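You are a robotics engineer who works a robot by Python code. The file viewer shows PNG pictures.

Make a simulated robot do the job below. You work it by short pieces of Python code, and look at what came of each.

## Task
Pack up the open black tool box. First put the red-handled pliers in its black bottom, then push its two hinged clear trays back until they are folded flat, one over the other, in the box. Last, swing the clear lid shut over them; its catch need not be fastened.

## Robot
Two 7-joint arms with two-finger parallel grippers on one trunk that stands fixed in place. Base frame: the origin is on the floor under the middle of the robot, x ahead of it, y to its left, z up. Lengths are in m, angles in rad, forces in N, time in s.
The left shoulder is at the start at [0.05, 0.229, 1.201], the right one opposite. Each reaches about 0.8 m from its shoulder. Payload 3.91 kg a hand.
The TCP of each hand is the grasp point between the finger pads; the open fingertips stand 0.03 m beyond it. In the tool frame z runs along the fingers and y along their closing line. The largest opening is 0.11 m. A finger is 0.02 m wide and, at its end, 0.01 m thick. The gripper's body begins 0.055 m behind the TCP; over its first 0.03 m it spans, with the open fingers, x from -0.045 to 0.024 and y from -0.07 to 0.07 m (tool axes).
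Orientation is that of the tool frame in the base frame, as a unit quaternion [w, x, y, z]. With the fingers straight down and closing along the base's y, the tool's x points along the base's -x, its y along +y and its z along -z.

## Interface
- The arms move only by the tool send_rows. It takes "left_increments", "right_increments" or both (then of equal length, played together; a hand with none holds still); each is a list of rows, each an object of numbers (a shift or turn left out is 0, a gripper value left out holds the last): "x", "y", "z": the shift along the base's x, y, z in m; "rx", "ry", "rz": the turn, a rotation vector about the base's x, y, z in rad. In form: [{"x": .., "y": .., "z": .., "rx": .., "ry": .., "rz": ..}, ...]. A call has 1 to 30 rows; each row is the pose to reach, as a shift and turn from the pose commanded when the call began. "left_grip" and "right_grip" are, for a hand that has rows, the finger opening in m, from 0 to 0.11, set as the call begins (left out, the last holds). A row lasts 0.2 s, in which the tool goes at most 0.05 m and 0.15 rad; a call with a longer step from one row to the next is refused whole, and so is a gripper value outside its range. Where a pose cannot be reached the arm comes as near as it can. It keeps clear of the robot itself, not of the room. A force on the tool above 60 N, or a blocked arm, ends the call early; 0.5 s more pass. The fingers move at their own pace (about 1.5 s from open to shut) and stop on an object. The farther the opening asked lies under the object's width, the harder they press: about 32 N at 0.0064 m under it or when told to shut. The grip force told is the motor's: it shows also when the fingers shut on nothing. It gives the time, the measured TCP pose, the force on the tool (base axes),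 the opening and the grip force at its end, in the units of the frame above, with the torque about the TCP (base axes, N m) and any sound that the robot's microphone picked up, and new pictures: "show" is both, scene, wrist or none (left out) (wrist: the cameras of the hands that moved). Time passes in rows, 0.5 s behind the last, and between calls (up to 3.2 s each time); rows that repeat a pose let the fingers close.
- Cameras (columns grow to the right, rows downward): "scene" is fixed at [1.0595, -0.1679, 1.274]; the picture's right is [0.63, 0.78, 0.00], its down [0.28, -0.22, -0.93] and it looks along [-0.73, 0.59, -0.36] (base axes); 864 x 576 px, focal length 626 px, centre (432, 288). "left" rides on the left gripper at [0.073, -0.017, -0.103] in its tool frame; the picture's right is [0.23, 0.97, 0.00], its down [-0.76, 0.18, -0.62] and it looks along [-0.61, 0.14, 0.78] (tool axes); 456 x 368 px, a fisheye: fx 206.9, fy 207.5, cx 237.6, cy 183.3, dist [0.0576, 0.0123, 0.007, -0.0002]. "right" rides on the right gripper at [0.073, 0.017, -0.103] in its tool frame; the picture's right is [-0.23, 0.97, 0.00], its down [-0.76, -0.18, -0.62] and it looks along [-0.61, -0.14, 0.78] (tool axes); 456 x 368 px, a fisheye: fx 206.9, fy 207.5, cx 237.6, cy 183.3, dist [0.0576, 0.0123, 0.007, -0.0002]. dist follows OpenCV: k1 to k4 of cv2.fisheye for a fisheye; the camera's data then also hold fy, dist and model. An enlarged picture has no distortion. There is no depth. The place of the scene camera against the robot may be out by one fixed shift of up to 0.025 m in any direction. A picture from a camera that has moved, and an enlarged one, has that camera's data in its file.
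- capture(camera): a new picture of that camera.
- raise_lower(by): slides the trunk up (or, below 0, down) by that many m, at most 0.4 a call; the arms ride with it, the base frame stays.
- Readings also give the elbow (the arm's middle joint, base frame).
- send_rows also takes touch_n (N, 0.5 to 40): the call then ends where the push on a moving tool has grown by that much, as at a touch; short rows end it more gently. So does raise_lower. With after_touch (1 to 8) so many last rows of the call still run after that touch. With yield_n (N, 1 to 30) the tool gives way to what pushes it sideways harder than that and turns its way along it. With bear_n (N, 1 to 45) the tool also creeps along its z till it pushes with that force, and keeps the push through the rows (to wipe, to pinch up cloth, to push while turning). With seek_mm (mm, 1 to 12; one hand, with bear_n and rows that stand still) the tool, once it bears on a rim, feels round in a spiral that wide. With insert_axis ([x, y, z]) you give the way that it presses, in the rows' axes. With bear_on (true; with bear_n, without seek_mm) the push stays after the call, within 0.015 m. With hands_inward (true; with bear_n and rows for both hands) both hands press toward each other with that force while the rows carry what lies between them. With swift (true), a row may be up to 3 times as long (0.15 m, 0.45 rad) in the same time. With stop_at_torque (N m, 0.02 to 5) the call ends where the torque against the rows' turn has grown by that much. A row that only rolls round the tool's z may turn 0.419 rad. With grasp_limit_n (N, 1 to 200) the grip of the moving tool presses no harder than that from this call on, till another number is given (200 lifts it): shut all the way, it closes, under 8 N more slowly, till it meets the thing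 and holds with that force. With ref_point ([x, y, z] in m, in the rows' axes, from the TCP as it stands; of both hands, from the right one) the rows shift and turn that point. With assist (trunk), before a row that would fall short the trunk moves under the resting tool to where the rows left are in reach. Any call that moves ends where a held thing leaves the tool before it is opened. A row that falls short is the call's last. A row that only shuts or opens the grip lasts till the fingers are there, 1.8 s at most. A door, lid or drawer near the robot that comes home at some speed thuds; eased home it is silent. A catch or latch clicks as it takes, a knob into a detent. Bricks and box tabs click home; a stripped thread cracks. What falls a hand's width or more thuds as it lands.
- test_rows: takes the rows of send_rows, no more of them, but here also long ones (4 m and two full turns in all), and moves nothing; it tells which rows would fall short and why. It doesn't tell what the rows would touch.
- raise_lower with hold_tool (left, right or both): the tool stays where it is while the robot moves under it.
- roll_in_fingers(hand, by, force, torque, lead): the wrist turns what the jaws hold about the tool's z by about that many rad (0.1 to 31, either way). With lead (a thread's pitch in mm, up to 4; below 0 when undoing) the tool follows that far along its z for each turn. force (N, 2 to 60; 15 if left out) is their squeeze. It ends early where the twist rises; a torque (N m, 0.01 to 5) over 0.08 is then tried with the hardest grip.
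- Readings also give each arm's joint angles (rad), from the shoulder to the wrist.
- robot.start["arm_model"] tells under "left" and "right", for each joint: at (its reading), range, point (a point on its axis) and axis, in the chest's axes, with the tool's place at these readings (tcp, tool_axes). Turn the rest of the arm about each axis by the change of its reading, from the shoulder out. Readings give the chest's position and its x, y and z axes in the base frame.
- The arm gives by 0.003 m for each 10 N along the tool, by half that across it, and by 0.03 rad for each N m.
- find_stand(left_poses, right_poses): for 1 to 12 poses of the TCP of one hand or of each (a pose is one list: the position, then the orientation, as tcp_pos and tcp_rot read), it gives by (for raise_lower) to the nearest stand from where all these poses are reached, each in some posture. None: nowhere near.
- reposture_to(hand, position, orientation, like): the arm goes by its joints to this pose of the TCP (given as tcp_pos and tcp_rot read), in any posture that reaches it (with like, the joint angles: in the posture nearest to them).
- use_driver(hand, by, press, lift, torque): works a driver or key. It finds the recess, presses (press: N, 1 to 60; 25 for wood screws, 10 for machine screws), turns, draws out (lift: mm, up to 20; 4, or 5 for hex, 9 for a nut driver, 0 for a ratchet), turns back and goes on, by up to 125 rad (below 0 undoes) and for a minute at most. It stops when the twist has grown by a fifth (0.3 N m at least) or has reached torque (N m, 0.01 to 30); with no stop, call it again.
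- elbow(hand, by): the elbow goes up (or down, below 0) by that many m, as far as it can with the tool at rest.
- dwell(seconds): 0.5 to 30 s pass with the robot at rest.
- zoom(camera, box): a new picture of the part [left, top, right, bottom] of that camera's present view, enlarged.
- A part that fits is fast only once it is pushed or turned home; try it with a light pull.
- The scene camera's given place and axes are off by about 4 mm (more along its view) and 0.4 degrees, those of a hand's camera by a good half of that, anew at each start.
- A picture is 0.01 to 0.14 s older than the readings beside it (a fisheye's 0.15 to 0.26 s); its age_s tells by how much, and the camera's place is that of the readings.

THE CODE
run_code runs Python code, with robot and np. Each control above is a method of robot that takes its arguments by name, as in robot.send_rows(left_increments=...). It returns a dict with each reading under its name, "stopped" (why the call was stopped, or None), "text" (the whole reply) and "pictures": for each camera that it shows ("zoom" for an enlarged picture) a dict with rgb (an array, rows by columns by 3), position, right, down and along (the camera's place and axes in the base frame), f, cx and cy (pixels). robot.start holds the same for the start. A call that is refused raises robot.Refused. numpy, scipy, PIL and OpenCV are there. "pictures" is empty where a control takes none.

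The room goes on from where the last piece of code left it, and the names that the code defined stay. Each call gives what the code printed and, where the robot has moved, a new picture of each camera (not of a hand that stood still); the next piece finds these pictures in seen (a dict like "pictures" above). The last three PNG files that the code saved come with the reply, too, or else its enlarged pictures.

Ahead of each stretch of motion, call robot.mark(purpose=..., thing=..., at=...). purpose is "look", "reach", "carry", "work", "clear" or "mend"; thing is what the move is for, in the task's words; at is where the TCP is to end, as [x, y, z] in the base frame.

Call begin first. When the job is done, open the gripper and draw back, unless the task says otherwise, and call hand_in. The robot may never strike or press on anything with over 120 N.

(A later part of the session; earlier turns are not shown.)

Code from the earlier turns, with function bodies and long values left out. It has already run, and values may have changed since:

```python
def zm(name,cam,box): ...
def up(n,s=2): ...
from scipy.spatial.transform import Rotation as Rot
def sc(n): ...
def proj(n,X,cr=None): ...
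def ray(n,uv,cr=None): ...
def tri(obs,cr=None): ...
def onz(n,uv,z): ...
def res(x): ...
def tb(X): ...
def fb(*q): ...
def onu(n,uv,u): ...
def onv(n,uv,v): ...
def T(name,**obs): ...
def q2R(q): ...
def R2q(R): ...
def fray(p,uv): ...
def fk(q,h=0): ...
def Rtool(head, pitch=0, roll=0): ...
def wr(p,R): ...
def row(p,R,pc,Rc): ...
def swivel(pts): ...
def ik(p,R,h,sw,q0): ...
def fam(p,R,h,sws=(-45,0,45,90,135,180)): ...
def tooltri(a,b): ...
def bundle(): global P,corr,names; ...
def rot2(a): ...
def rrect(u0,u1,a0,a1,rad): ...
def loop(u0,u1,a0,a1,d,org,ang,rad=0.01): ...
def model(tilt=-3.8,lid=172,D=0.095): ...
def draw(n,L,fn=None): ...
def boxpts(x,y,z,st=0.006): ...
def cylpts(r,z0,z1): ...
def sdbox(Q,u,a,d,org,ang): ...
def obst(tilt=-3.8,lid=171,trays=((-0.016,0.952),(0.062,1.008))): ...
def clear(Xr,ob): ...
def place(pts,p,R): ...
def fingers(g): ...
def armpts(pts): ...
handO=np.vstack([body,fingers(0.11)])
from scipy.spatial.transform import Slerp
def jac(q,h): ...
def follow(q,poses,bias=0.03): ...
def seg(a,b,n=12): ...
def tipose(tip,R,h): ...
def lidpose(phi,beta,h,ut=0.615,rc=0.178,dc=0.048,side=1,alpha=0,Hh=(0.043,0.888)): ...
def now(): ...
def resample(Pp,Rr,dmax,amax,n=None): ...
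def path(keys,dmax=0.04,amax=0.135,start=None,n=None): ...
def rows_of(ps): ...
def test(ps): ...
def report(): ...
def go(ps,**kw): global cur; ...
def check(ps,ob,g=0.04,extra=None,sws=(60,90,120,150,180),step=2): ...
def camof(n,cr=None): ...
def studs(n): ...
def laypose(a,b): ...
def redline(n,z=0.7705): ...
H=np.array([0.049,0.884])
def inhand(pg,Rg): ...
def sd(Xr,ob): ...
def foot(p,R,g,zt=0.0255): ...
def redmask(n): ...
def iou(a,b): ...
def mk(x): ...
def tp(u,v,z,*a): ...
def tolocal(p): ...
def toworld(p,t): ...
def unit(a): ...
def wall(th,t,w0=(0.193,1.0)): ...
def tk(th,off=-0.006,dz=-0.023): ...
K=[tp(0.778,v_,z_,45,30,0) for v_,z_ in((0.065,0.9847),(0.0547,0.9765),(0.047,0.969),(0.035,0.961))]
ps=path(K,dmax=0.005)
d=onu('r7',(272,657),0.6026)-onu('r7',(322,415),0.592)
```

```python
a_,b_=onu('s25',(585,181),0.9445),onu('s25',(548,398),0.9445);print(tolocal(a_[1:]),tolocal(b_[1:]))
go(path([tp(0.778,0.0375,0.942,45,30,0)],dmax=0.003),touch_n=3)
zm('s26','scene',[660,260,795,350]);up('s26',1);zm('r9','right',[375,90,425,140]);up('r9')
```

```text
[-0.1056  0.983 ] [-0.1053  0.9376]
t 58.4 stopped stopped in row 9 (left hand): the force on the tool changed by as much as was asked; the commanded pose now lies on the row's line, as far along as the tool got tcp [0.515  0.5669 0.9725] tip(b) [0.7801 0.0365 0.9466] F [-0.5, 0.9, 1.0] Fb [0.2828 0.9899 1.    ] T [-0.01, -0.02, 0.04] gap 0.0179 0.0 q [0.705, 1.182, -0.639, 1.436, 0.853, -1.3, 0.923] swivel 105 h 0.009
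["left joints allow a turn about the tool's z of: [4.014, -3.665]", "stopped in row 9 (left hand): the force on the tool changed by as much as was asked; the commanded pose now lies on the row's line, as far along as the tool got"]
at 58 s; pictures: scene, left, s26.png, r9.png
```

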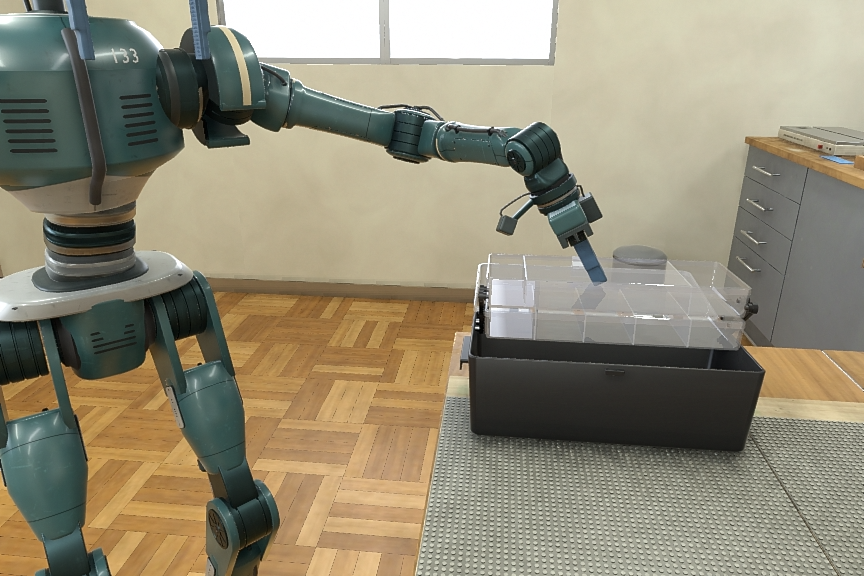

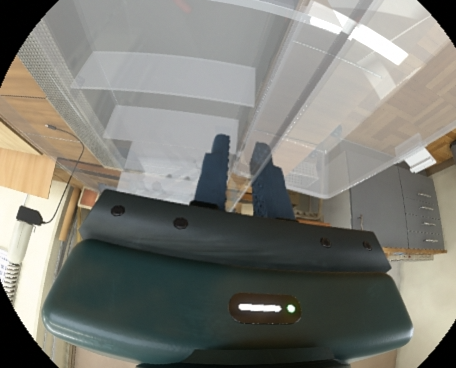

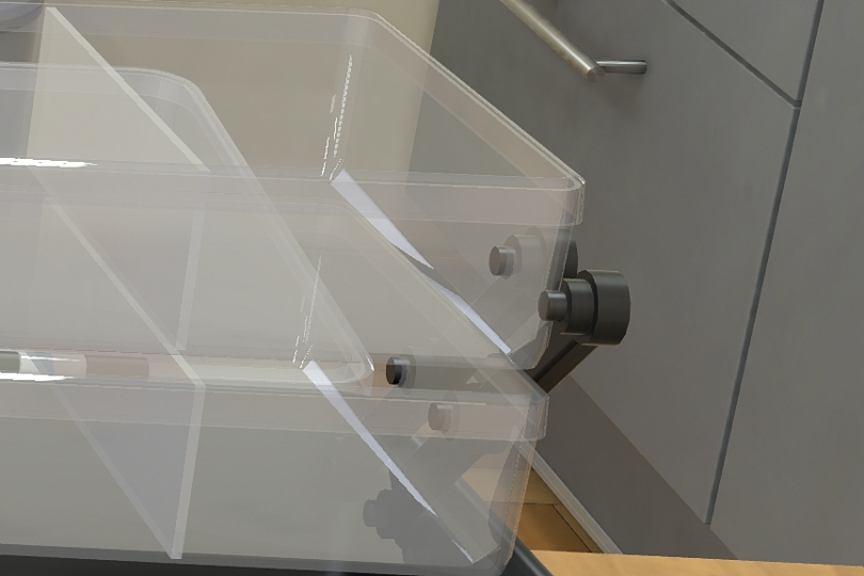

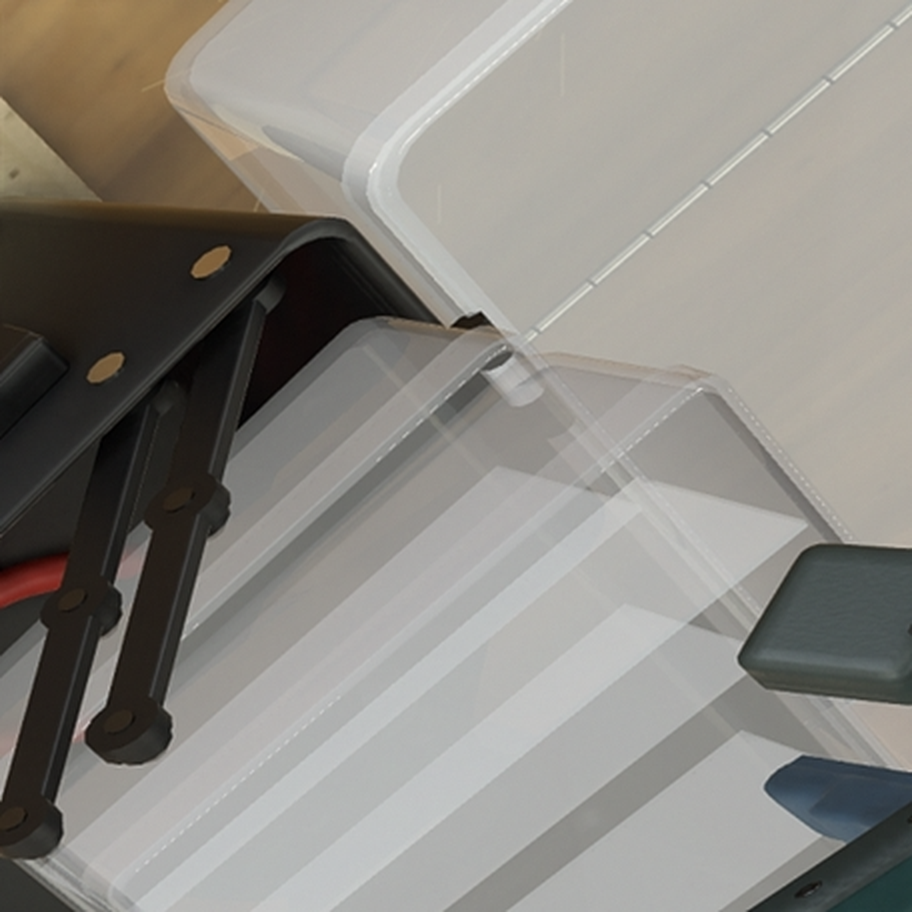

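```python
Hf=tolocal(H);print(Hf)
def LP(phi,beta,**k):
    k.setdefault('Hh',Hf);return lidpose(phi,beta,0,**k)[:2]
up1=tp(0.765,0.038,1.02,45,32,0)
for side in(1,-1):
  for prof in([25,45,45,5],[0,0,0,0],[10,25,25,0],[45,45,45,20],[45,60,60,30],[30,60,45,0],[60,70,60,10],[90,90,90,60]):
    ph=[6,25,45,65,85,105,120,135,150,165,176];be=np.interp(ph,[6,80,110,176],prof)
    L=[LP(p_,b_,side=side) for p_,b_ in zip(ph,be)]
    pre=(L[0][0]-0.05*L[0][1][:,2],L[0][1])
    mid=(fb(0.58,0.2,1.02),Slerp([0,1],Rot.from_matrix([up1[1],pre[1]]))(0.6).as_matrix())
    print(side,prof,test([up1,mid,pre]+L)[:330])
```

```text
[0.0409 0.8886]
1 [25, 45, 45, 5] every row is in reach
1 [0, 0, 0, 0] left hand would fall short: row 9, 10, 11, 12, 13, 14 (row 9: the arm would meet the other arm; short by 0.052 m and 0.297 rad; another posture of the arm reaches the last pose; with assist the robot looks for a place from which the rows are in reach)
1 [10, 25, 25, 0] left hand would fall short: row 9, 10, 11, 12, 13, 14 (row 9: the arm would meet the robot's body; short by 0.045 m and 0.244 rad; another posture of the arm reaches the last pose; with assist the robot looks for a place from which the rows are in reach)
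1 [45, 45, 45, 20] every row is in reach
1 [45, 60, 60, 30] left hand would fall short: row 12, 13, 14 (row 12: joint 1, 2 at its end (1 is at the shoulder); short by 0.033 m and 0.175 rad; another posture of the arm reaches the last pose; with assist the robot looks for a place from which the rows are in reach)
1 [30, 60, 45, 0] every row is in reach
1 [60, 70, 60, 10] every row is in reach
1 [90, 90, 90, 60] left hand would fall short: row 3, 4, 14 (row 3: joint 1, 3 at its end (1 is at the shoulder); short by 0.025 m and 0.087 rad; another posture of the arm reaches the last pose; with assist the robot looks for a place from which the rows are in reach)
-1 [25, 45, 45, 5] left hand would fall short: row 9, 10, 11, 12, 13, 14 (row 9: joint 7 at its end (1 is at the shoulder); short by 0.017 m and 1.466 rad; another posture of the arm reaches the last pose; with assist the robot looks for a place from which the rows are in reach)
-1 [0, 0, 0, 0] left hand would fall short: row 9, 10, 11, 12, 13, 14 (row 9: the arm would meet the other arm; short by 0.003 m and 0.262 rad; another posture of the arm reaches the last pose; with assist the robot looks for a place from which the rows are in reach)
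-1 [10, 25, 25, 0] left hand would fall short: row 10, 11, 12, 13, 14 (row 10: the arm would meet the robot's body; short by 0.051 m and 0.297 rad; another posture of the arm reaches the last pose; with assist the robot looks for a place from which the rows are in reach)
-1 [45, 45, 45, 20] left hand would fall short: row 9, 10, 11, 12, 13, 14 (row 9: joint 7 at its end (1 is at the shoulder); short by 0.017 m and 1.466 rad; another posture of the arm reaches the last pose; with assist the robot looks for a place from which the rows are in reach)
-1 [45, 60, 60, 30] left hand would fall short: row 9 (row 9: joint 6, 7 at its end (1 is at the shoulder); short by 0.046 m and 3.718 rad; another posture of the arm reaches the last pose; with assist the robot looks for a place from which the rows are in reach)
-1 [30, 60, 45, 0] left hand would fall short: row 9 (row 9: joint 6, 7 at its end (1 is at the shoulder); short by 0.044 m and 3.683 rad; another posture of the arm reaches the last pose; with assist the robot looks for a place from which the rows are in reach)
-1 [60, 70, 60, 10] left hand would fall short: row 8, 9 (row 8: joint 2, 5 at its end (1 is at the shoulder); short by 0.049 m and 0.297 rad; another posture of the arm reaches the last pose; with assist the robot looks for a place from which the rows are in reach)
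-1 [90, 90, 90, 60] left hand would fall short: row 3, 4, 8, 9, 10, 11, 12, 13, 14 (row 3: joint 6 at its end (1 is at the shoulder); short by 0.029 m and 0.175 rad; another posture of the arm reaches the last pose; with assist the robot looks for a place from which the rows are in reach)
at 58 s; pictures: scene
```

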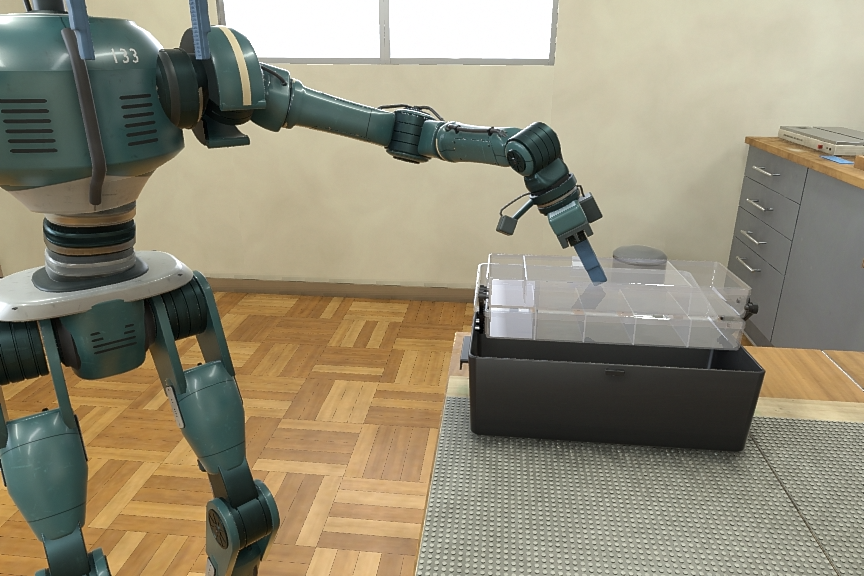

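```python
OB2=obst(trays=((-0.093,0.943),(-0.098,0.989)))
OB2['tray1']=((0.602,0.955),(0,0.143),(-0.04,0),np.array([-0.1,0.989]),-3.8)
OB2['lid']=((0.590,0.967),(-0.189,-0.002),(-0.002,0.10),H,-3.8-171)
OB2['table']=((0.55,1.4),(-1,0.25),(0.6,0.751),np.zeros(2),0)
pre=LP(5.2,42,Hh=H,ut=0.573,rc=0.203,dc=0.049)
up1=tp(0.768,0.0375,1.005,45,31,0)
sl=Slerp([0,1],Rot.from_matrix([up1[1],pre[1]]))
m1=tipose(fb(0.68,0.15,1.03),sl(0.35).as_matrix(),0)[:2];m2=tipose(fb(0.57,0.262,0.93),sl(0.82).as_matrix(),0)[:2]
ps0=path([up1],dmax=0.02)
ps=path([up1,m1,m2,pre],dmax=0.025,amax=0.11);print(len(ps),test(ps));check(ps[:5],OB2,g=0.018,step=1);check(ps[4:],OB2,g=0.11,step=1)
for prof in([42,42,42,42],[42,42,42,30],[42,42,42,20],[42,45,42,10],[35,35,35,35]):
    ph=[9,25,45,65,85,105,120,135,150,165,177];be=np.interp(ph,[6,80,110,176],prof)
    L=[LP(p_,b_,ut=np.interp(p_,[80,110],[0.618,0.605]),rc=np.interp(p_,[80,110],[0.162,0.179])) for p_,b_ in zip(ph,be)]
    L.append((L[-1][0]-0.05*L[-1][1][:,2],L[-1][1]))
    print(prof,test([up1,m1,m2,pre]+L)[:250])
```

```text
23 every row is in reach
0 [0.779 0.037 0.955] 0.484 ('tray1', -0.0198) [0.1295, 0.1295, 0.1219, 0.0925, 0.0739] 
1 [0.777 0.037 0.971] 0.479 ('tray1', -0.0154) [0.1453, 0.1453, 0.1347, 0.1022, 0.0822] 
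2 [0.772 0.037 0.995] 0.472 ('tray1', 0.0086) [0.1687, 0.1687, 0.153, 0.1161, 0.0936] 
3 [0.758 0.043 1.011] 0.453 ('tray1', 0.0258) [0.184, 0.184, 0.1678, 0.1294, 0.1033] 
4 [0.744 0.06  1.017] 0.431 ('tray1', 0.034) [0.1904, 0.1904, 0.1809, 0.1455, 0.1133] 
0 [0.744 0.06  1.017] 0.431 ('tray1', 0.0353) [0.1904, 0.1904, 0.1809, 0.1455, 0.1133] 
1 [0.73  0.078 1.021] 0.413 ('tray1', 0.0443) [0.1977, 0.1977, 0.1938, 0.1508, 0.1259] 
2 [0.718 0.097 1.024] 0.398 ('tray1', 0.0527) [0.2073, 0.2073, 0.2068, 0.1579, 0.1416] 
3 [0.705 0.116 1.027] 0.385 ('tray1', 0.0628) [0.2198, 0.2198, 0.2198, 0.1693, 0.1494] 
4 [0.692 0.135 1.029] 0.375 ('tray1', 0.0768) [0.2351, 0.2351, 0.2351, 0.185, 0.1555] 
5 [0.678 0.152 1.03 ] 0.366 ('lid', 0.0918) [0.2508, 0.2508, 0.242, 0.2042, 0.1643] 
6 [0.663 0.168 1.028] 0.36 ('lid', 0.0838) [0.2433, 0.2433, 0.2416, 0.2138, 0.1764] 
7 [0.648 0.184 1.023] 0.356 ('lid', 0.0733) [0.237, 0.237, 0.237, 0.2208, 0.189] 
8 [0.633 0.2   1.015] 0.356 ('lid', 0.0617) [0.2324, 0.2324, 0.2324, 0.2252, 0.1959] 
9 [0.618 0.215 1.005] 0.358 ('lid', 0.0509) [0.2296, 0.2296, 0.2296, 0.2275, 0.2027] 
10 [0.604 0.228 0.993] 0.364 ('lid', 0.0424) [0.2284, 0.2284, 0.2284, 0.2283, 0.209] 
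11 [0.591 0.241 0.979] 0.374 ('lid', 0.0394) [0.2284, 0.2284, 0.2284, 0.2284, 0.2146] 
12 [0.58  0.253 0.963] 0.387 ('lid', 0.0419) [0.2286, 0.2286, 0.2286, 0.2286, 0.2191] 
13 [0.572 0.26  0.943] 0.404 ('lid', 0.0469) [0.2271, 0.2271, 0.2271, 0.2271, 0.2209] 
14 [0.57  0.262 0.921] 0.425 ('lid', 0.0426) [0.2201, 0.2201, 0.2201, 0.2201, 0.2167] 
15 [0.571 0.261 0.899] 0.446 ('lid', 0.0364) [0.2144, 0.2144, 0.2144, 0.2144, 0.2126] 
16 [0.572 0.259 0.876] 0.468 ('lid', 0.0298) [0.2115, 0.2115, 0.2115, 0.2115, 0.2103] 
17 [0.572 0.257 0.861] 0.482 ('lid', 0.0248) [0.2087, 0.2087, 0.2087, 0.2087, 0.2078] 
18 [0.573 0.256 0.854] 0.489 ('lid', 0.0224) [0.2024, 0.2024, 0.2024, 0.2024, 0.2015] 
[42, 42, 42, 42] every row is in reach
[42, 42, 42, 30] every row is in reach
[42, 42, 42, 20] every row is in reach
[42, 45, 42, 10] left hand would fall short: row 16 (row 16: joint 3, 6 at its end (1 is at the shoulder); short by 0.026 m and 0.0 rad; another posture of the arm reaches the last pose; with assist the robot looks for a place from which the rows are in reach)
[35, 35, 35, 35] every row is in reach
at 58 s; pictures: scene
```

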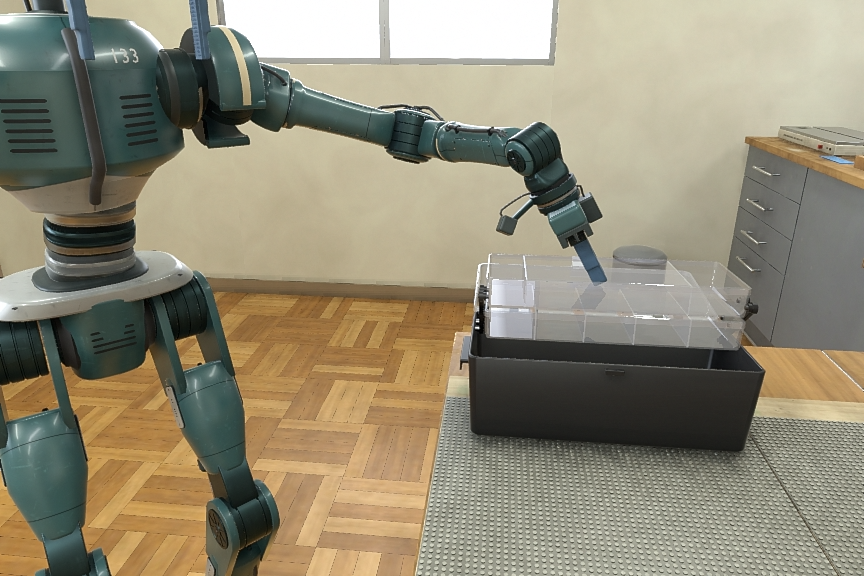

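```python
robot.mark(purpose='clear',thing='hinged clear trays',at=[float(v) for v in up1[0]])
go(path([up1],dmax=0.018))
robot.mark(purpose='reach',thing='clear lid',at=[float(v) for v in LP(5.2,42,Hh=H,ut=0.616,rc=0.165,dc=0.049)[0]])
ps=path([m1,m2,pre],dmax=0.028,amax=0.12);t_=test(ps);print(len(ps),t_,min(clear(place(handO,p,R),OB2)[1] for p,R in ps))
assert t_.startswith('every')
go(ps,left_grip=0.11)
zm('l29','left',[120,20,360,260]);up('l29');zm('r10','right',[395,60,456,121]);up('r10')
```

```text
t 60.0 stopped None tcp [0.5047 0.5583 1.03  ] tip(b) [0.767  0.0381 1.0042] F [-0.2, 0.6, 0.4] Fb [0.2828 0.5657 0.4   ] T [-0.02, 0.03, 0.01] gap 0.0179 0.0 q [0.778, 1.227, -0.599, 1.538, 0.881, -1.45, 0.929] swivel 108 h 0.009
["left joints allow a turn about the tool's z of: [4.014, -3.665]"]
19 every row is in reach 0.0197
t 64.9 stopped None tcp [0.1942 0.5827 0.8542] tip(b) [0.5717 0.2548 0.8524] F [0.8, -0.6, -0.6] Fb [ 0.1414 -0.9899 -0.6   ] T [0.02, 0.0, 0.05] gap 0.11 0.1 q [-0.204, 0.087, 1.484, 1.415, 1.735, -1.436, -0.143] swivel 163 h 0.01
["left joints allow a turn about the tool's z of: [2.793, -3.142]"]
at 65 s; pictures: scene, left, l29.png, r10.png
```

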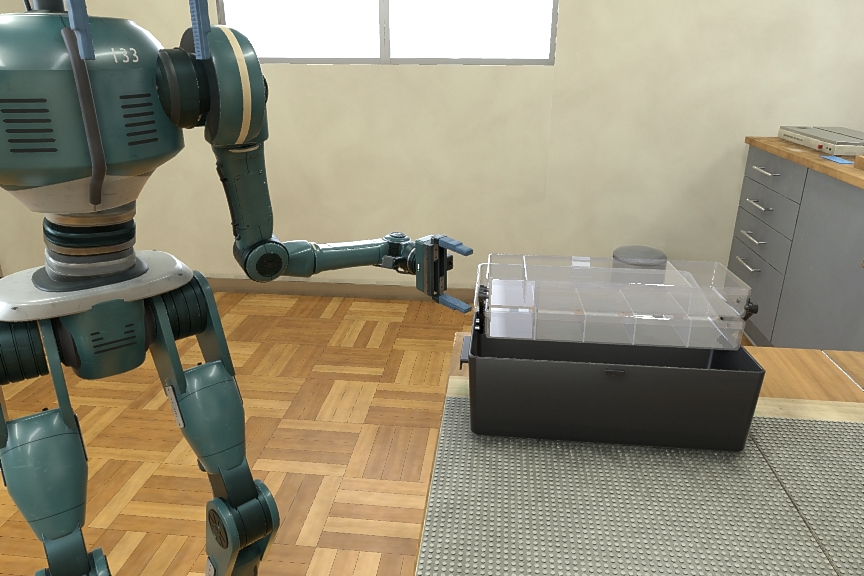

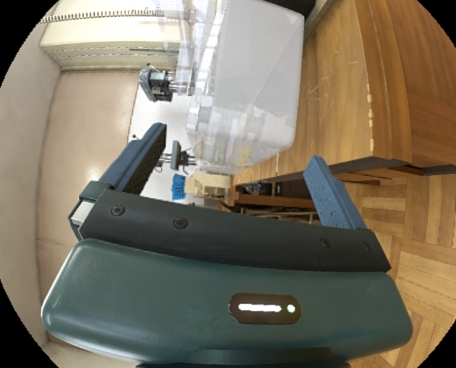

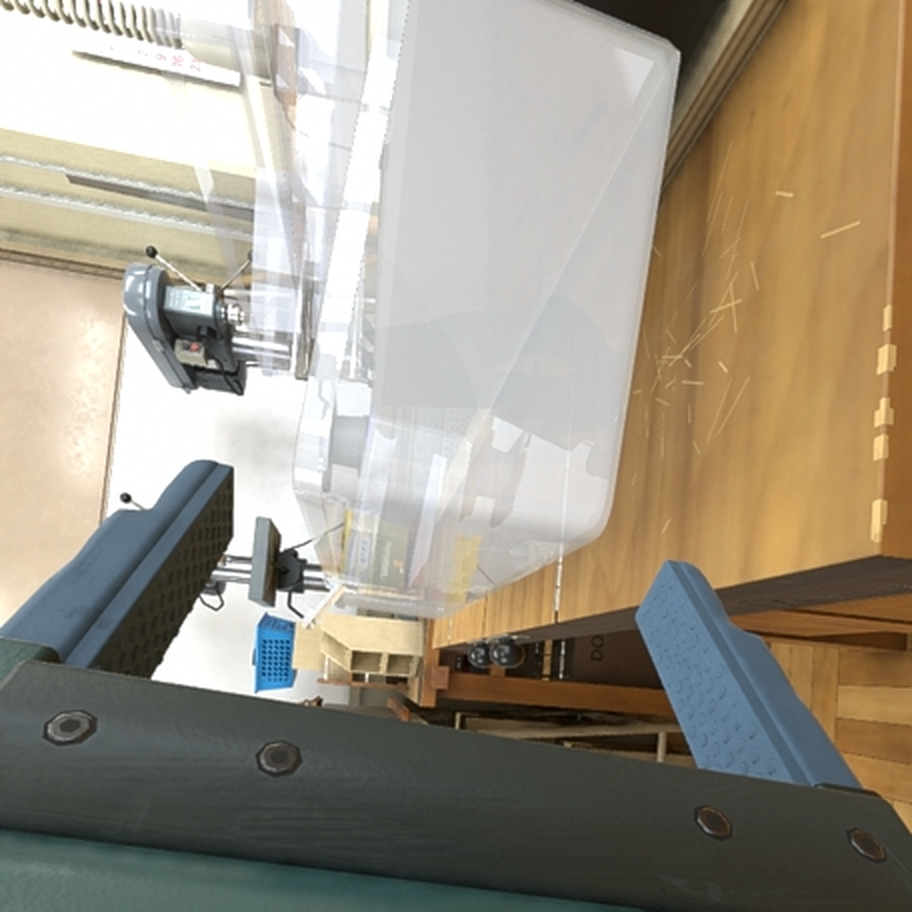

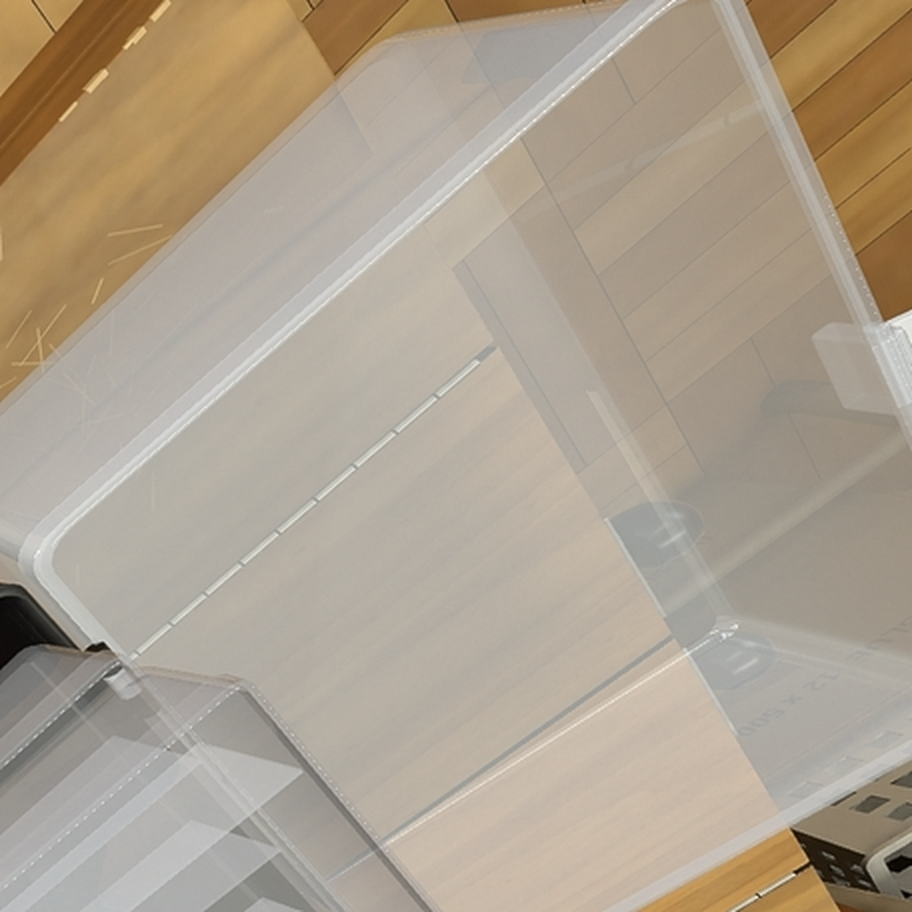

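```python
zm('s27','scene',[420,230,555,330]);up('s27',1)
pc,Rc=now();g=0.055
print([np.round(proj('l29',pc+Rc@np.array(f))) for f in([.01,-g,.03],[-.01,-g,.03],[.01,g,.03],[-.01,g,.03])])
print([np.round(proj('s27',pc+Rc@np.array(f))) for f in([.01,-g,.03],[-.01,-g,.03],[.01,g,.03],[-.01,g,.03])])
def lidc(q,phi,Hh): 
    d=np.array(q[1:])-Hh;f=np.radians(phi);return np.array([q[0],d@[np.cos(f),np.sin(f)],d@[np.sin(f),-np.cos(f)]])
for uv,u_ in [((294,478),0.591),((303,405),0.591),((346,150),0.591),((370,10),0.591),((611,505),0.598),((645,290),0.598),((679,70),0.598)]:
    q=onu('l29',uv,u_);print(uv,q,lidc(q,5.2,H))
def lidm(phi,Hh,d0=-0.002,D=0.096):
    return [(loop(0.5905,0.966,-0.188,-0.001,d0,Hh,phi-180,0.015),(255,0,0)),(loop(0.597,0.9595,-0.18,-0.008,D,Hh,phi-180),(0,160,0))]
draw('l29',lidm(5.2,H));draw('l7',lidm(5.2,H))
```

```text
[array([239., 458.]), array([238., 532.]), array([671., 551.]), array([638., 611.])]
[array([300., 155.]), array([344., 139.]), array([295., 456.]), array([337., 437.])]
(294, 478) [0.591  0.2379 0.8971] [0.591  0.1893 0.0041]
(303, 405) [0.591  0.2168 0.8966] [0.591  0.1683 0.0027]
(346, 150) [0.591  0.1404 0.8913] [0.591  0.0917 0.001 ]
(370, 10) [0.591  0.0968 0.8882] [0.591  0.048  0.0001]
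(611, 505) [0.598  0.2317 0.8002] [0.598  0.1744 0.1   ]
(645, 290) [0.598  0.1602 0.7938] [0.598  0.1026 0.0999]
(679, 70) [0.598  0.0838 0.7872] [0.598  0.0259 0.0995]
at 65 s; pictures: s27.png, l29_o.png, l7_o.png
```

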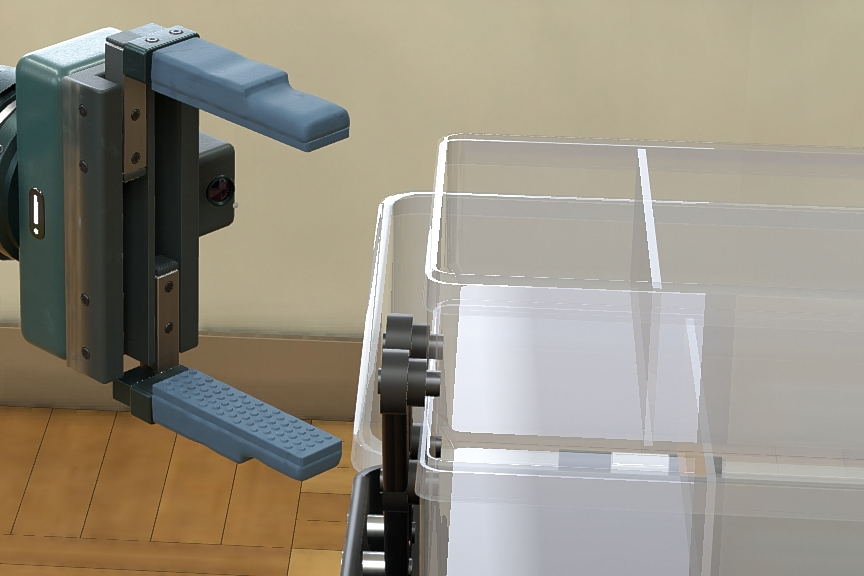

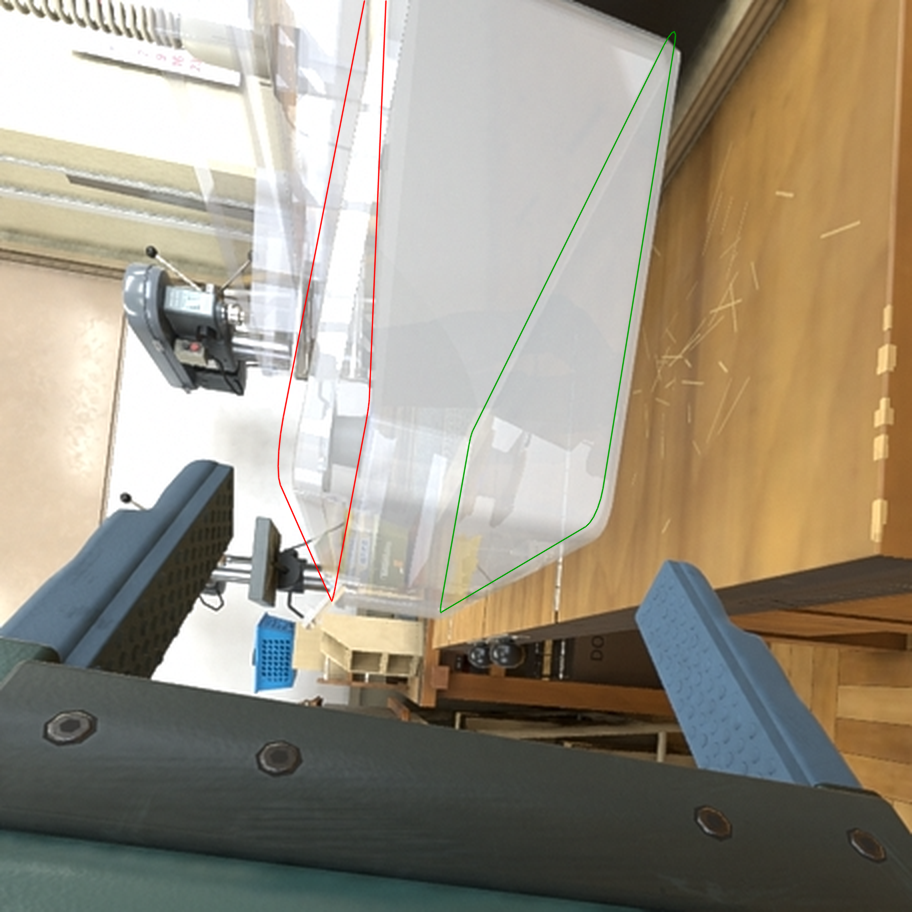

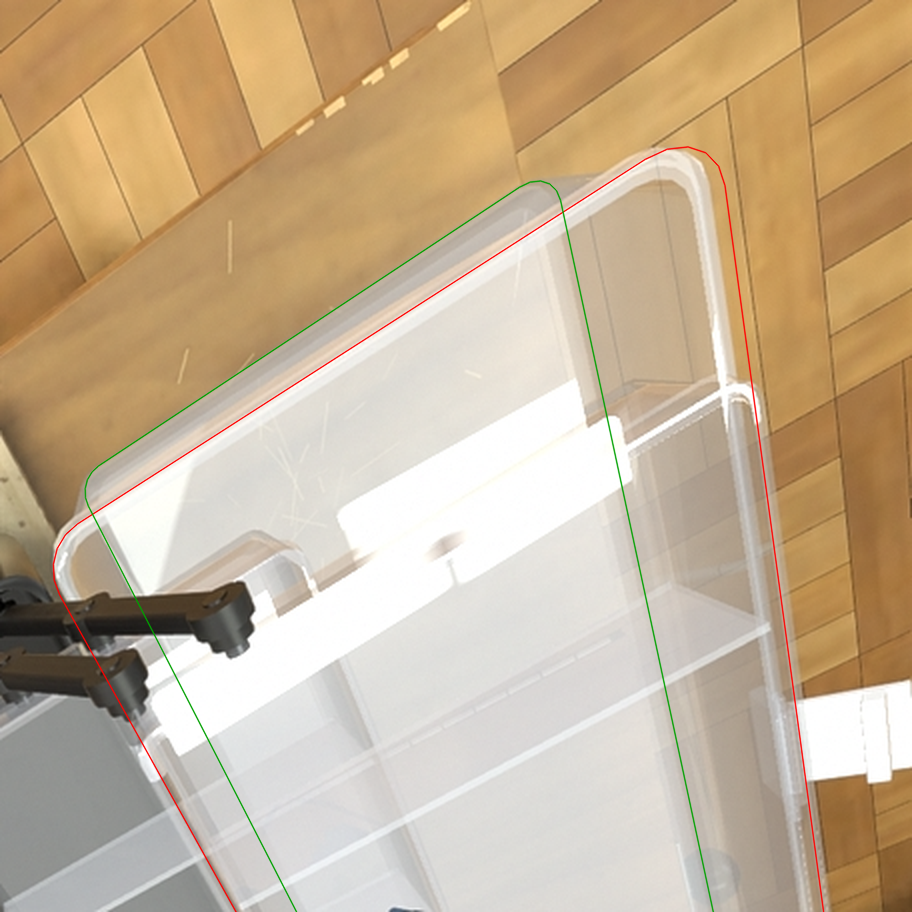

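```python
ins=LP(5.2,42,Hh=H,ut=0.618,rc=0.164,dc=0.0515)
go(path([LP(5.2,42,Hh=H,ut=0.586,rc=0.192,dc=0.0515),ins],dmax=0.008),touch_n=3)
zm('l30','left',[120,20,360,260]);up('l30')
def arcposes(f,a,b,n=80): return [f(p_) for p_ in np.linspace(a,b,n)]
def ph1(p_): return LP(p_,42,ut=np.interp(p_,[60,128],[0.618,0.616]),rc=np.interp(p_,[60,128],[0.164,0.166]),dc=0.044)
A=[now()]+arcposes(ph1,9,128)
ps=resample(np.array([a[0] for a in A]),[a[1] for a in A],0.02,0.085,n=29);print(test(ps))
print(test(ps[1::2]+[LP(p_,42,ut=0.604,rc=0.179,dc=0.057) for p_ in np.linspace(137,177,8)]))
OB3={k:v for k,v in OB2.items() if k!='lid'};check(ps,OB3,g=0.11,step=4)
```

```text
t 68.0 stopped None tcp [0.2538 0.5913 0.8508] tip(b) [0.6198 0.2186 0.8491] F [0.8, -0.4, 0.4] Fb [ 0.2828 -0.8485  0.4   ] T [-0.02, -0.02, 0.01] gap 0.11 0.1 q [-0.113, 0.127, 1.395, 1.377, 1.663, -1.353, -0.143] swivel 169 h 0.01
["left joints allow a turn about the tool's z of: [2.793, -3.142]"]
every row is in reach
every row is in reach
0 [0.619 0.216 0.855] 0.489 ('table', 0.0353) [0.1541, 0.1541, 0.1541, 0.1541, 0.1541] 
4 [0.618 0.21  0.908] 0.421 ('table', 0.0934) [0.2155, 0.2155, 0.2155, 0.2155, 0.2136] 
8 [0.618 0.195 0.96 ] 0.351 ('tray1', 0.1078) [0.2774, 0.2774, 0.2774, 0.2774, 0.2686] 
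12 [0.618 0.164 1.005] 0.293 ('tray1', 0.082) [0.2548, 0.2548, 0.2548, 0.2548, 0.2451] 
16 [0.617 0.121 1.039] 0.26 ('tray1', 0.068) [0.2396, 0.2396, 0.2396, 0.2381, 0.2166] 
20 [0.617 0.069 1.057] 0.266 ('tray1', 0.0612) [0.2341, 0.2341, 0.2269, 0.2029, 0.1952] 
24 [0.616 0.013 1.058] 0.309 ('tray1', 0.0391) [0.2194, 0.2194, 0.1786, 0.1606, 0.194] 
28 [ 0.616 -0.027  1.046] 0.356 ('tray1', 0.0133) [0.1946, 0.1924, 0.1336, 0.1482, 0.1855]
at 68 s; pictures: scene, left, l30.png
```

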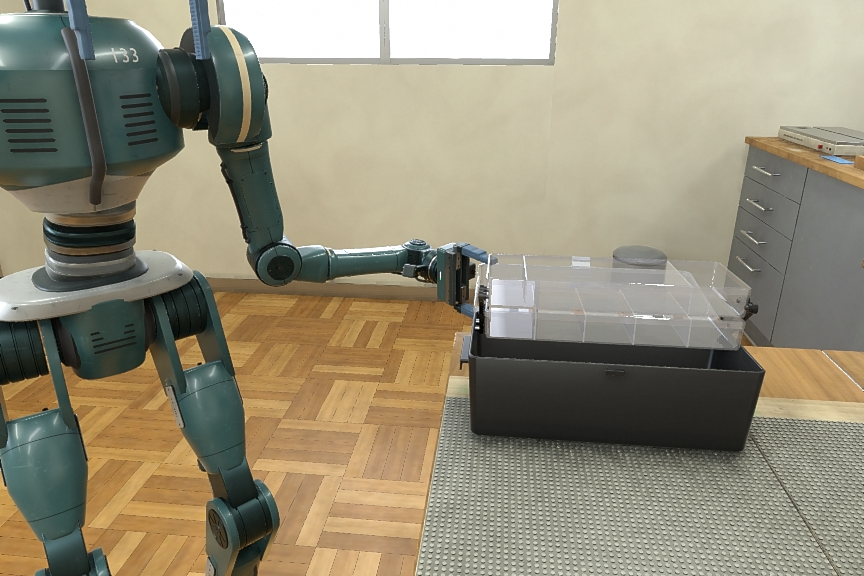

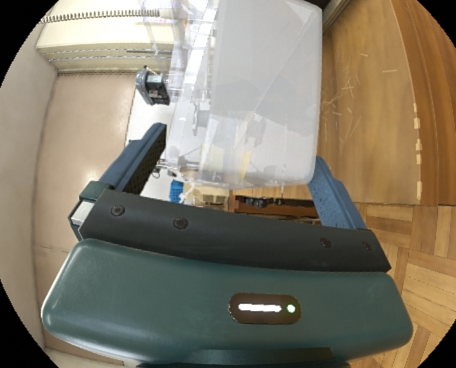

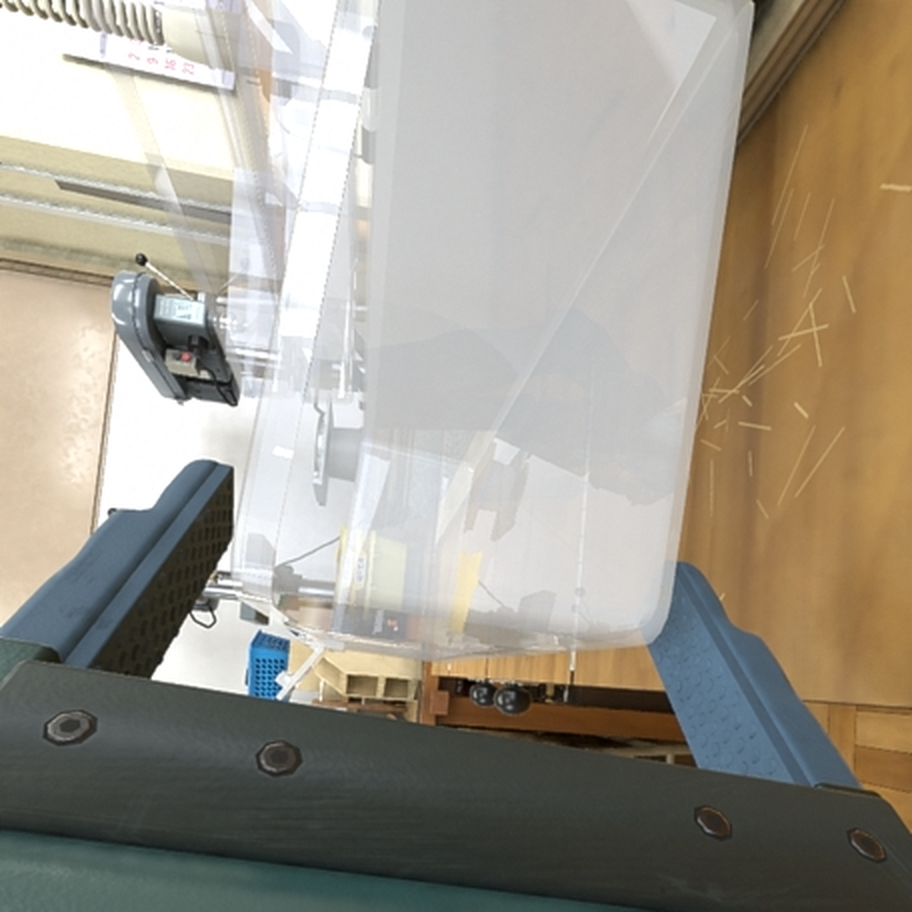

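```python
robot.mark(purpose='work',thing='clear lid',at=[float(v) for v in LP(177,42,ut=0.604,rc=0.179,dc=0.057)[0]])
A=[now()]+arcposes(ph1,9,75)
ps=resample(np.array([a[0] for a in A]),[a[1] for a in A],0.015,0.07);print(len(ps),test(ps))
go(ps)
zm('l31','left',[120,20,360,260]);draw('l31',lidm(75,Hf,0.002,0.099));zm('s28','scene',[420,120,800,470]);draw('s28',lidm(75,Hf,0.002,0.099))
```

```text
21 every row is in reach
t 72.7 stopped None tcp [0.3282 0.5128 1.0556] tip(b) [0.6169 0.1255 1.0361] F [-1.2, 0.6, -0.5] Fb [-0.4243  1.2728 -0.5   ] T [-0.02, 0.0, -0.01] gap 0.11 0.0 q [-0.225, 0.545, 0.845, 2.391, 0.541, -1.634, 0.642] swivel 150 h 0.009
["left joints allow a turn about the tool's z of: [4.189, -5.934]"]
at 73 s; pictures: scene, left, l31_o.png, s28_o.png
```

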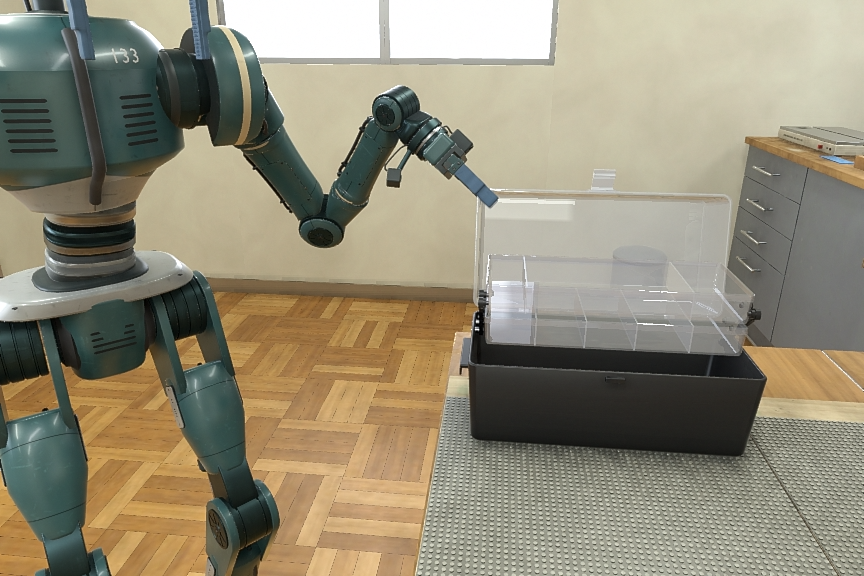

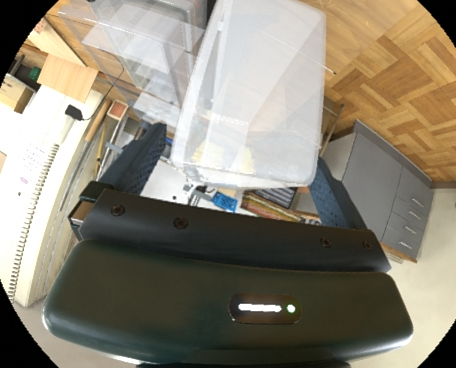

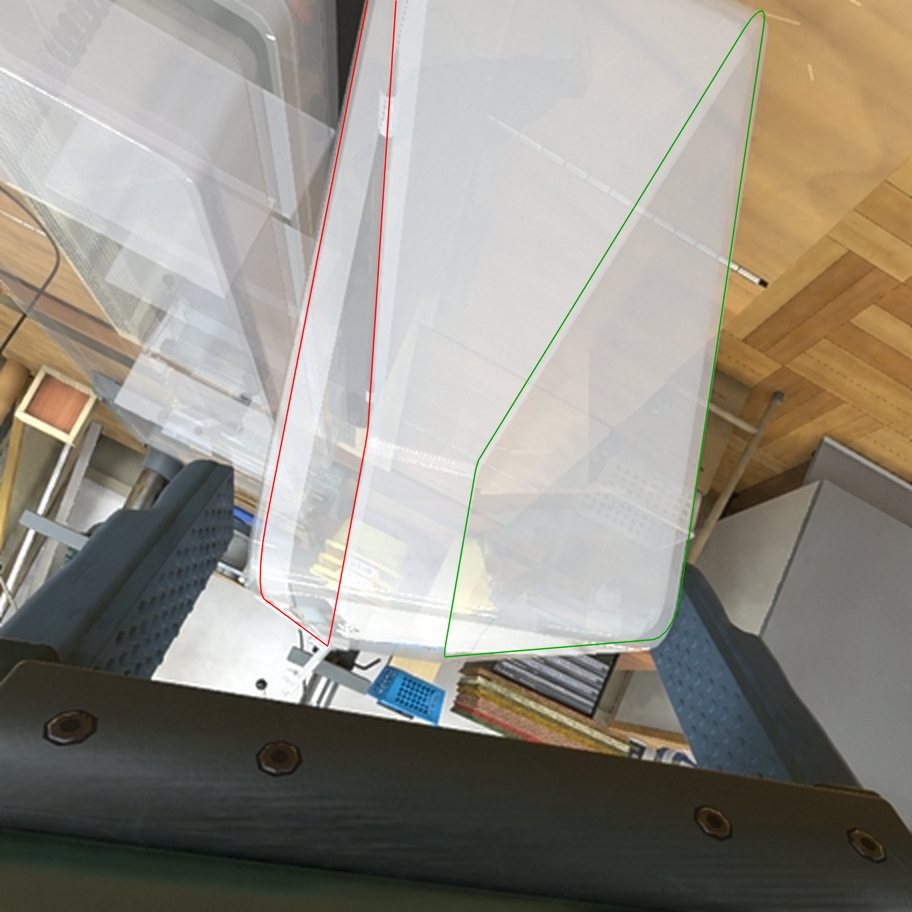

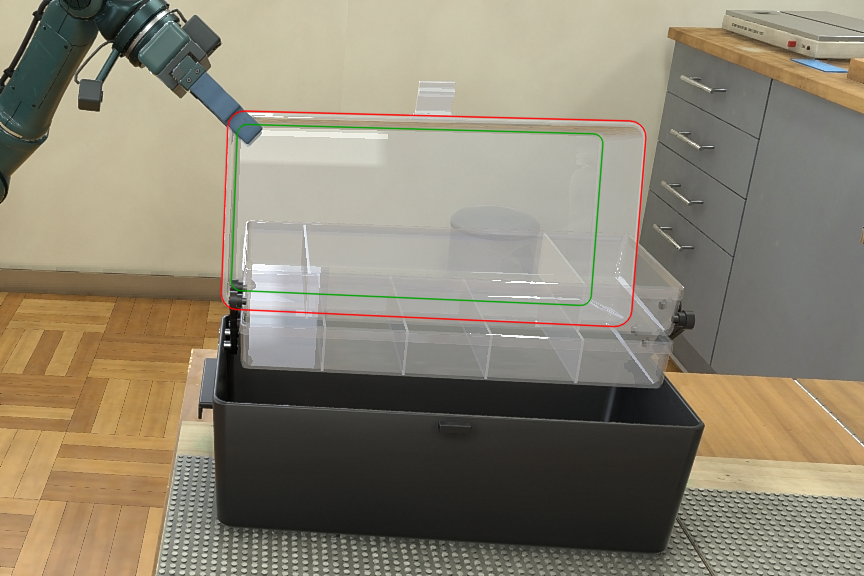

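```python
def ph1b(p_): return LP(p_,42,ut=np.interp(p_,[75,129],[0.617,0.615]),rc=np.interp(p_,[75,129],[0.1645,0.167]),dc=np.interp(p_,[75,90],[0.044,0.0465]))
A=[now()]+arcposes(ph1b,76,129)
ps=resample(np.array([a[0] for a in A]),[a[1] for a in A],0.015,0.065);t_=test(ps);print(len(ps),t_)
t2=test(ps+[LP(p_,42,ut=0.604,rc=0.179,dc=0.054) for p_ in np.linspace(135,177,9)]);print(t2)
assert t_.startswith('every') and t2.startswith('every')
go(ps,left_grip=0.105)
zm('l32','left',[110,20,350,260]);draw('l32',lidm(129,Hf,0.001,0.099));zm('s29','scene',[420,170,660,370]);draw('s29',lidm(129,Hf,0.001,0.099))
```

```text
17 every row is in reach
every row is in reach
t 76.6 stopped None tcp [0.4484 0.39   1.062 ] tip(b) [ 0.6151 -0.0287  1.0464] F [-0.2, -0.7, -1.2] Fb [-0.6364 -0.3536 -1.2   ] T [0.0, 0.02, -0.04] gap 0.105 0.2 q [1.775, 0.962, -1.988, 2.021, 0.82, -2.011, 1.433] swivel 76 h 0.009
["left joints allow a turn about the tool's z of: [4.538, -1.571]"]
at 77 s; pictures: scene, left, l32_o.png, s29_o.png
```

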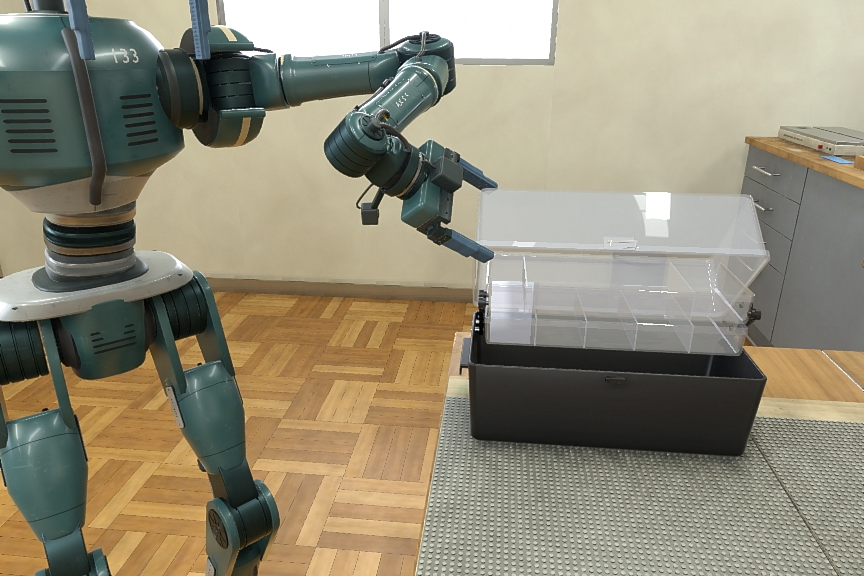

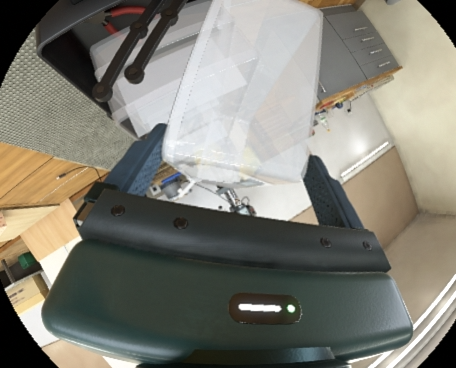

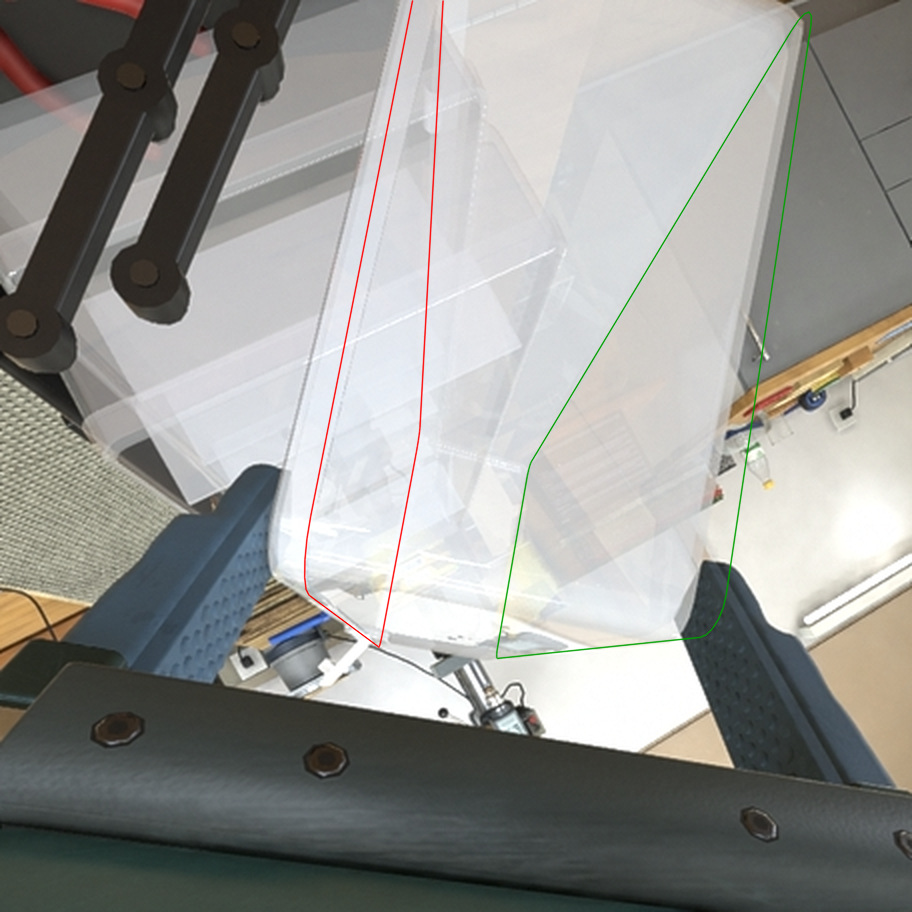

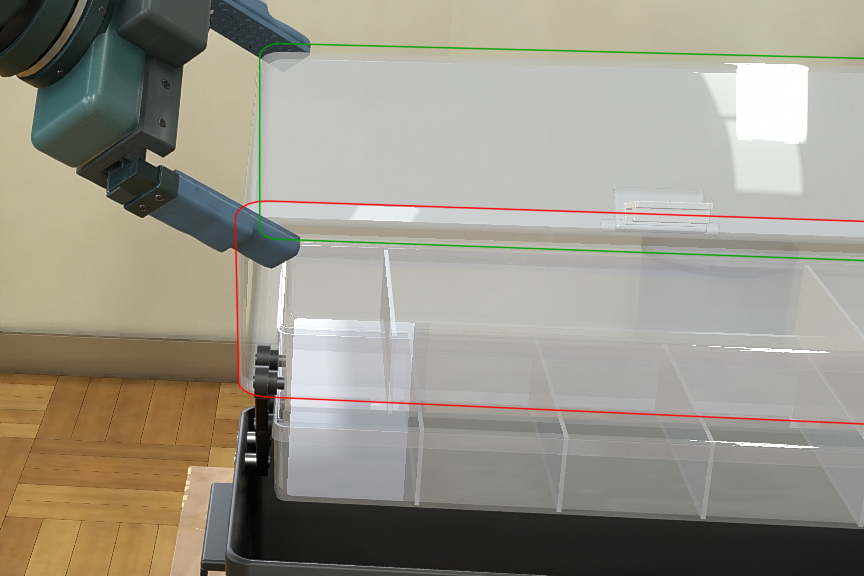

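```python
zm('l33','left',[85,60,215,190]);up('l33');zm('s30','scene',[440,225,548,297]);up('s30',1)
for nm,uv,u_ in [('pinA',(23,324),0.6026),('pinB',(144,272),0.6026),('tray corner',(103,462),0.613),('lid corner',(272,565),0.594)]:
    q=onu('l32',uv,u_);d=q[1:]-Hf;print(nm,q,np.linalg.norm(d),np.degrees(np.arctan2(d[1],d[0])))
T('pinA',l32=(23,324),s29=(254,381))
pc,Rc=now();g=0.0525
for f in([.01,-g,.03],[-.01,-g,.03],[.01,-g-.01,.03],[-.01,-g-.01,.03]):
    X=pc+Rc@np.array(f);q=tb(X);d=q[1:]-Hf;print(f,round(q[0],4),round(np.linalg.norm(d),4),round(np.degrees(np.arctan2(d[1],d[0])),1),np.round(proj('l33',X)),np.round(proj('s30',X)))
draw('s30',lidm(132,Hf,0.002,0.099)[:1])
```

```text
pinA [ 0.6026 -0.1013  0.9556] 0.15724373204401546 154.76621919252844
pinB [ 0.6026 -0.0734  0.9551] 0.13220926015393483 149.80934899219613
tray corner [ 0.613  -0.1037  0.9842] 0.17340640460349419 146.5300775165581
lid corner [ 0.594  -0.0793  1.0284] 0.18434676344897716 130.68927416940485
pinA [ 0.6025 -0.1011  0.9563] [array([2.3, 1.9]), array([-0.7,  0.8])]
[0.01, -0.0525, 0.03] 0.6082 0.1591 131.6 [678. 536.] [356. 257.]
[-0.01, -0.0525, 0.03] 0.6216 0.174 131.4 [674. 666.] [438. 211.]
[0.01, -0.0625, 0.03] 0.6082 0.1599 135.2 [600. 519.] [353. 308.]
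[-0.01, -0.0625, 0.03] 0.6216 0.1746 134.7 [603. 652.] [436. 262.]
at 77 s; pictures: l33.png, s30.png, s30_o.png
```

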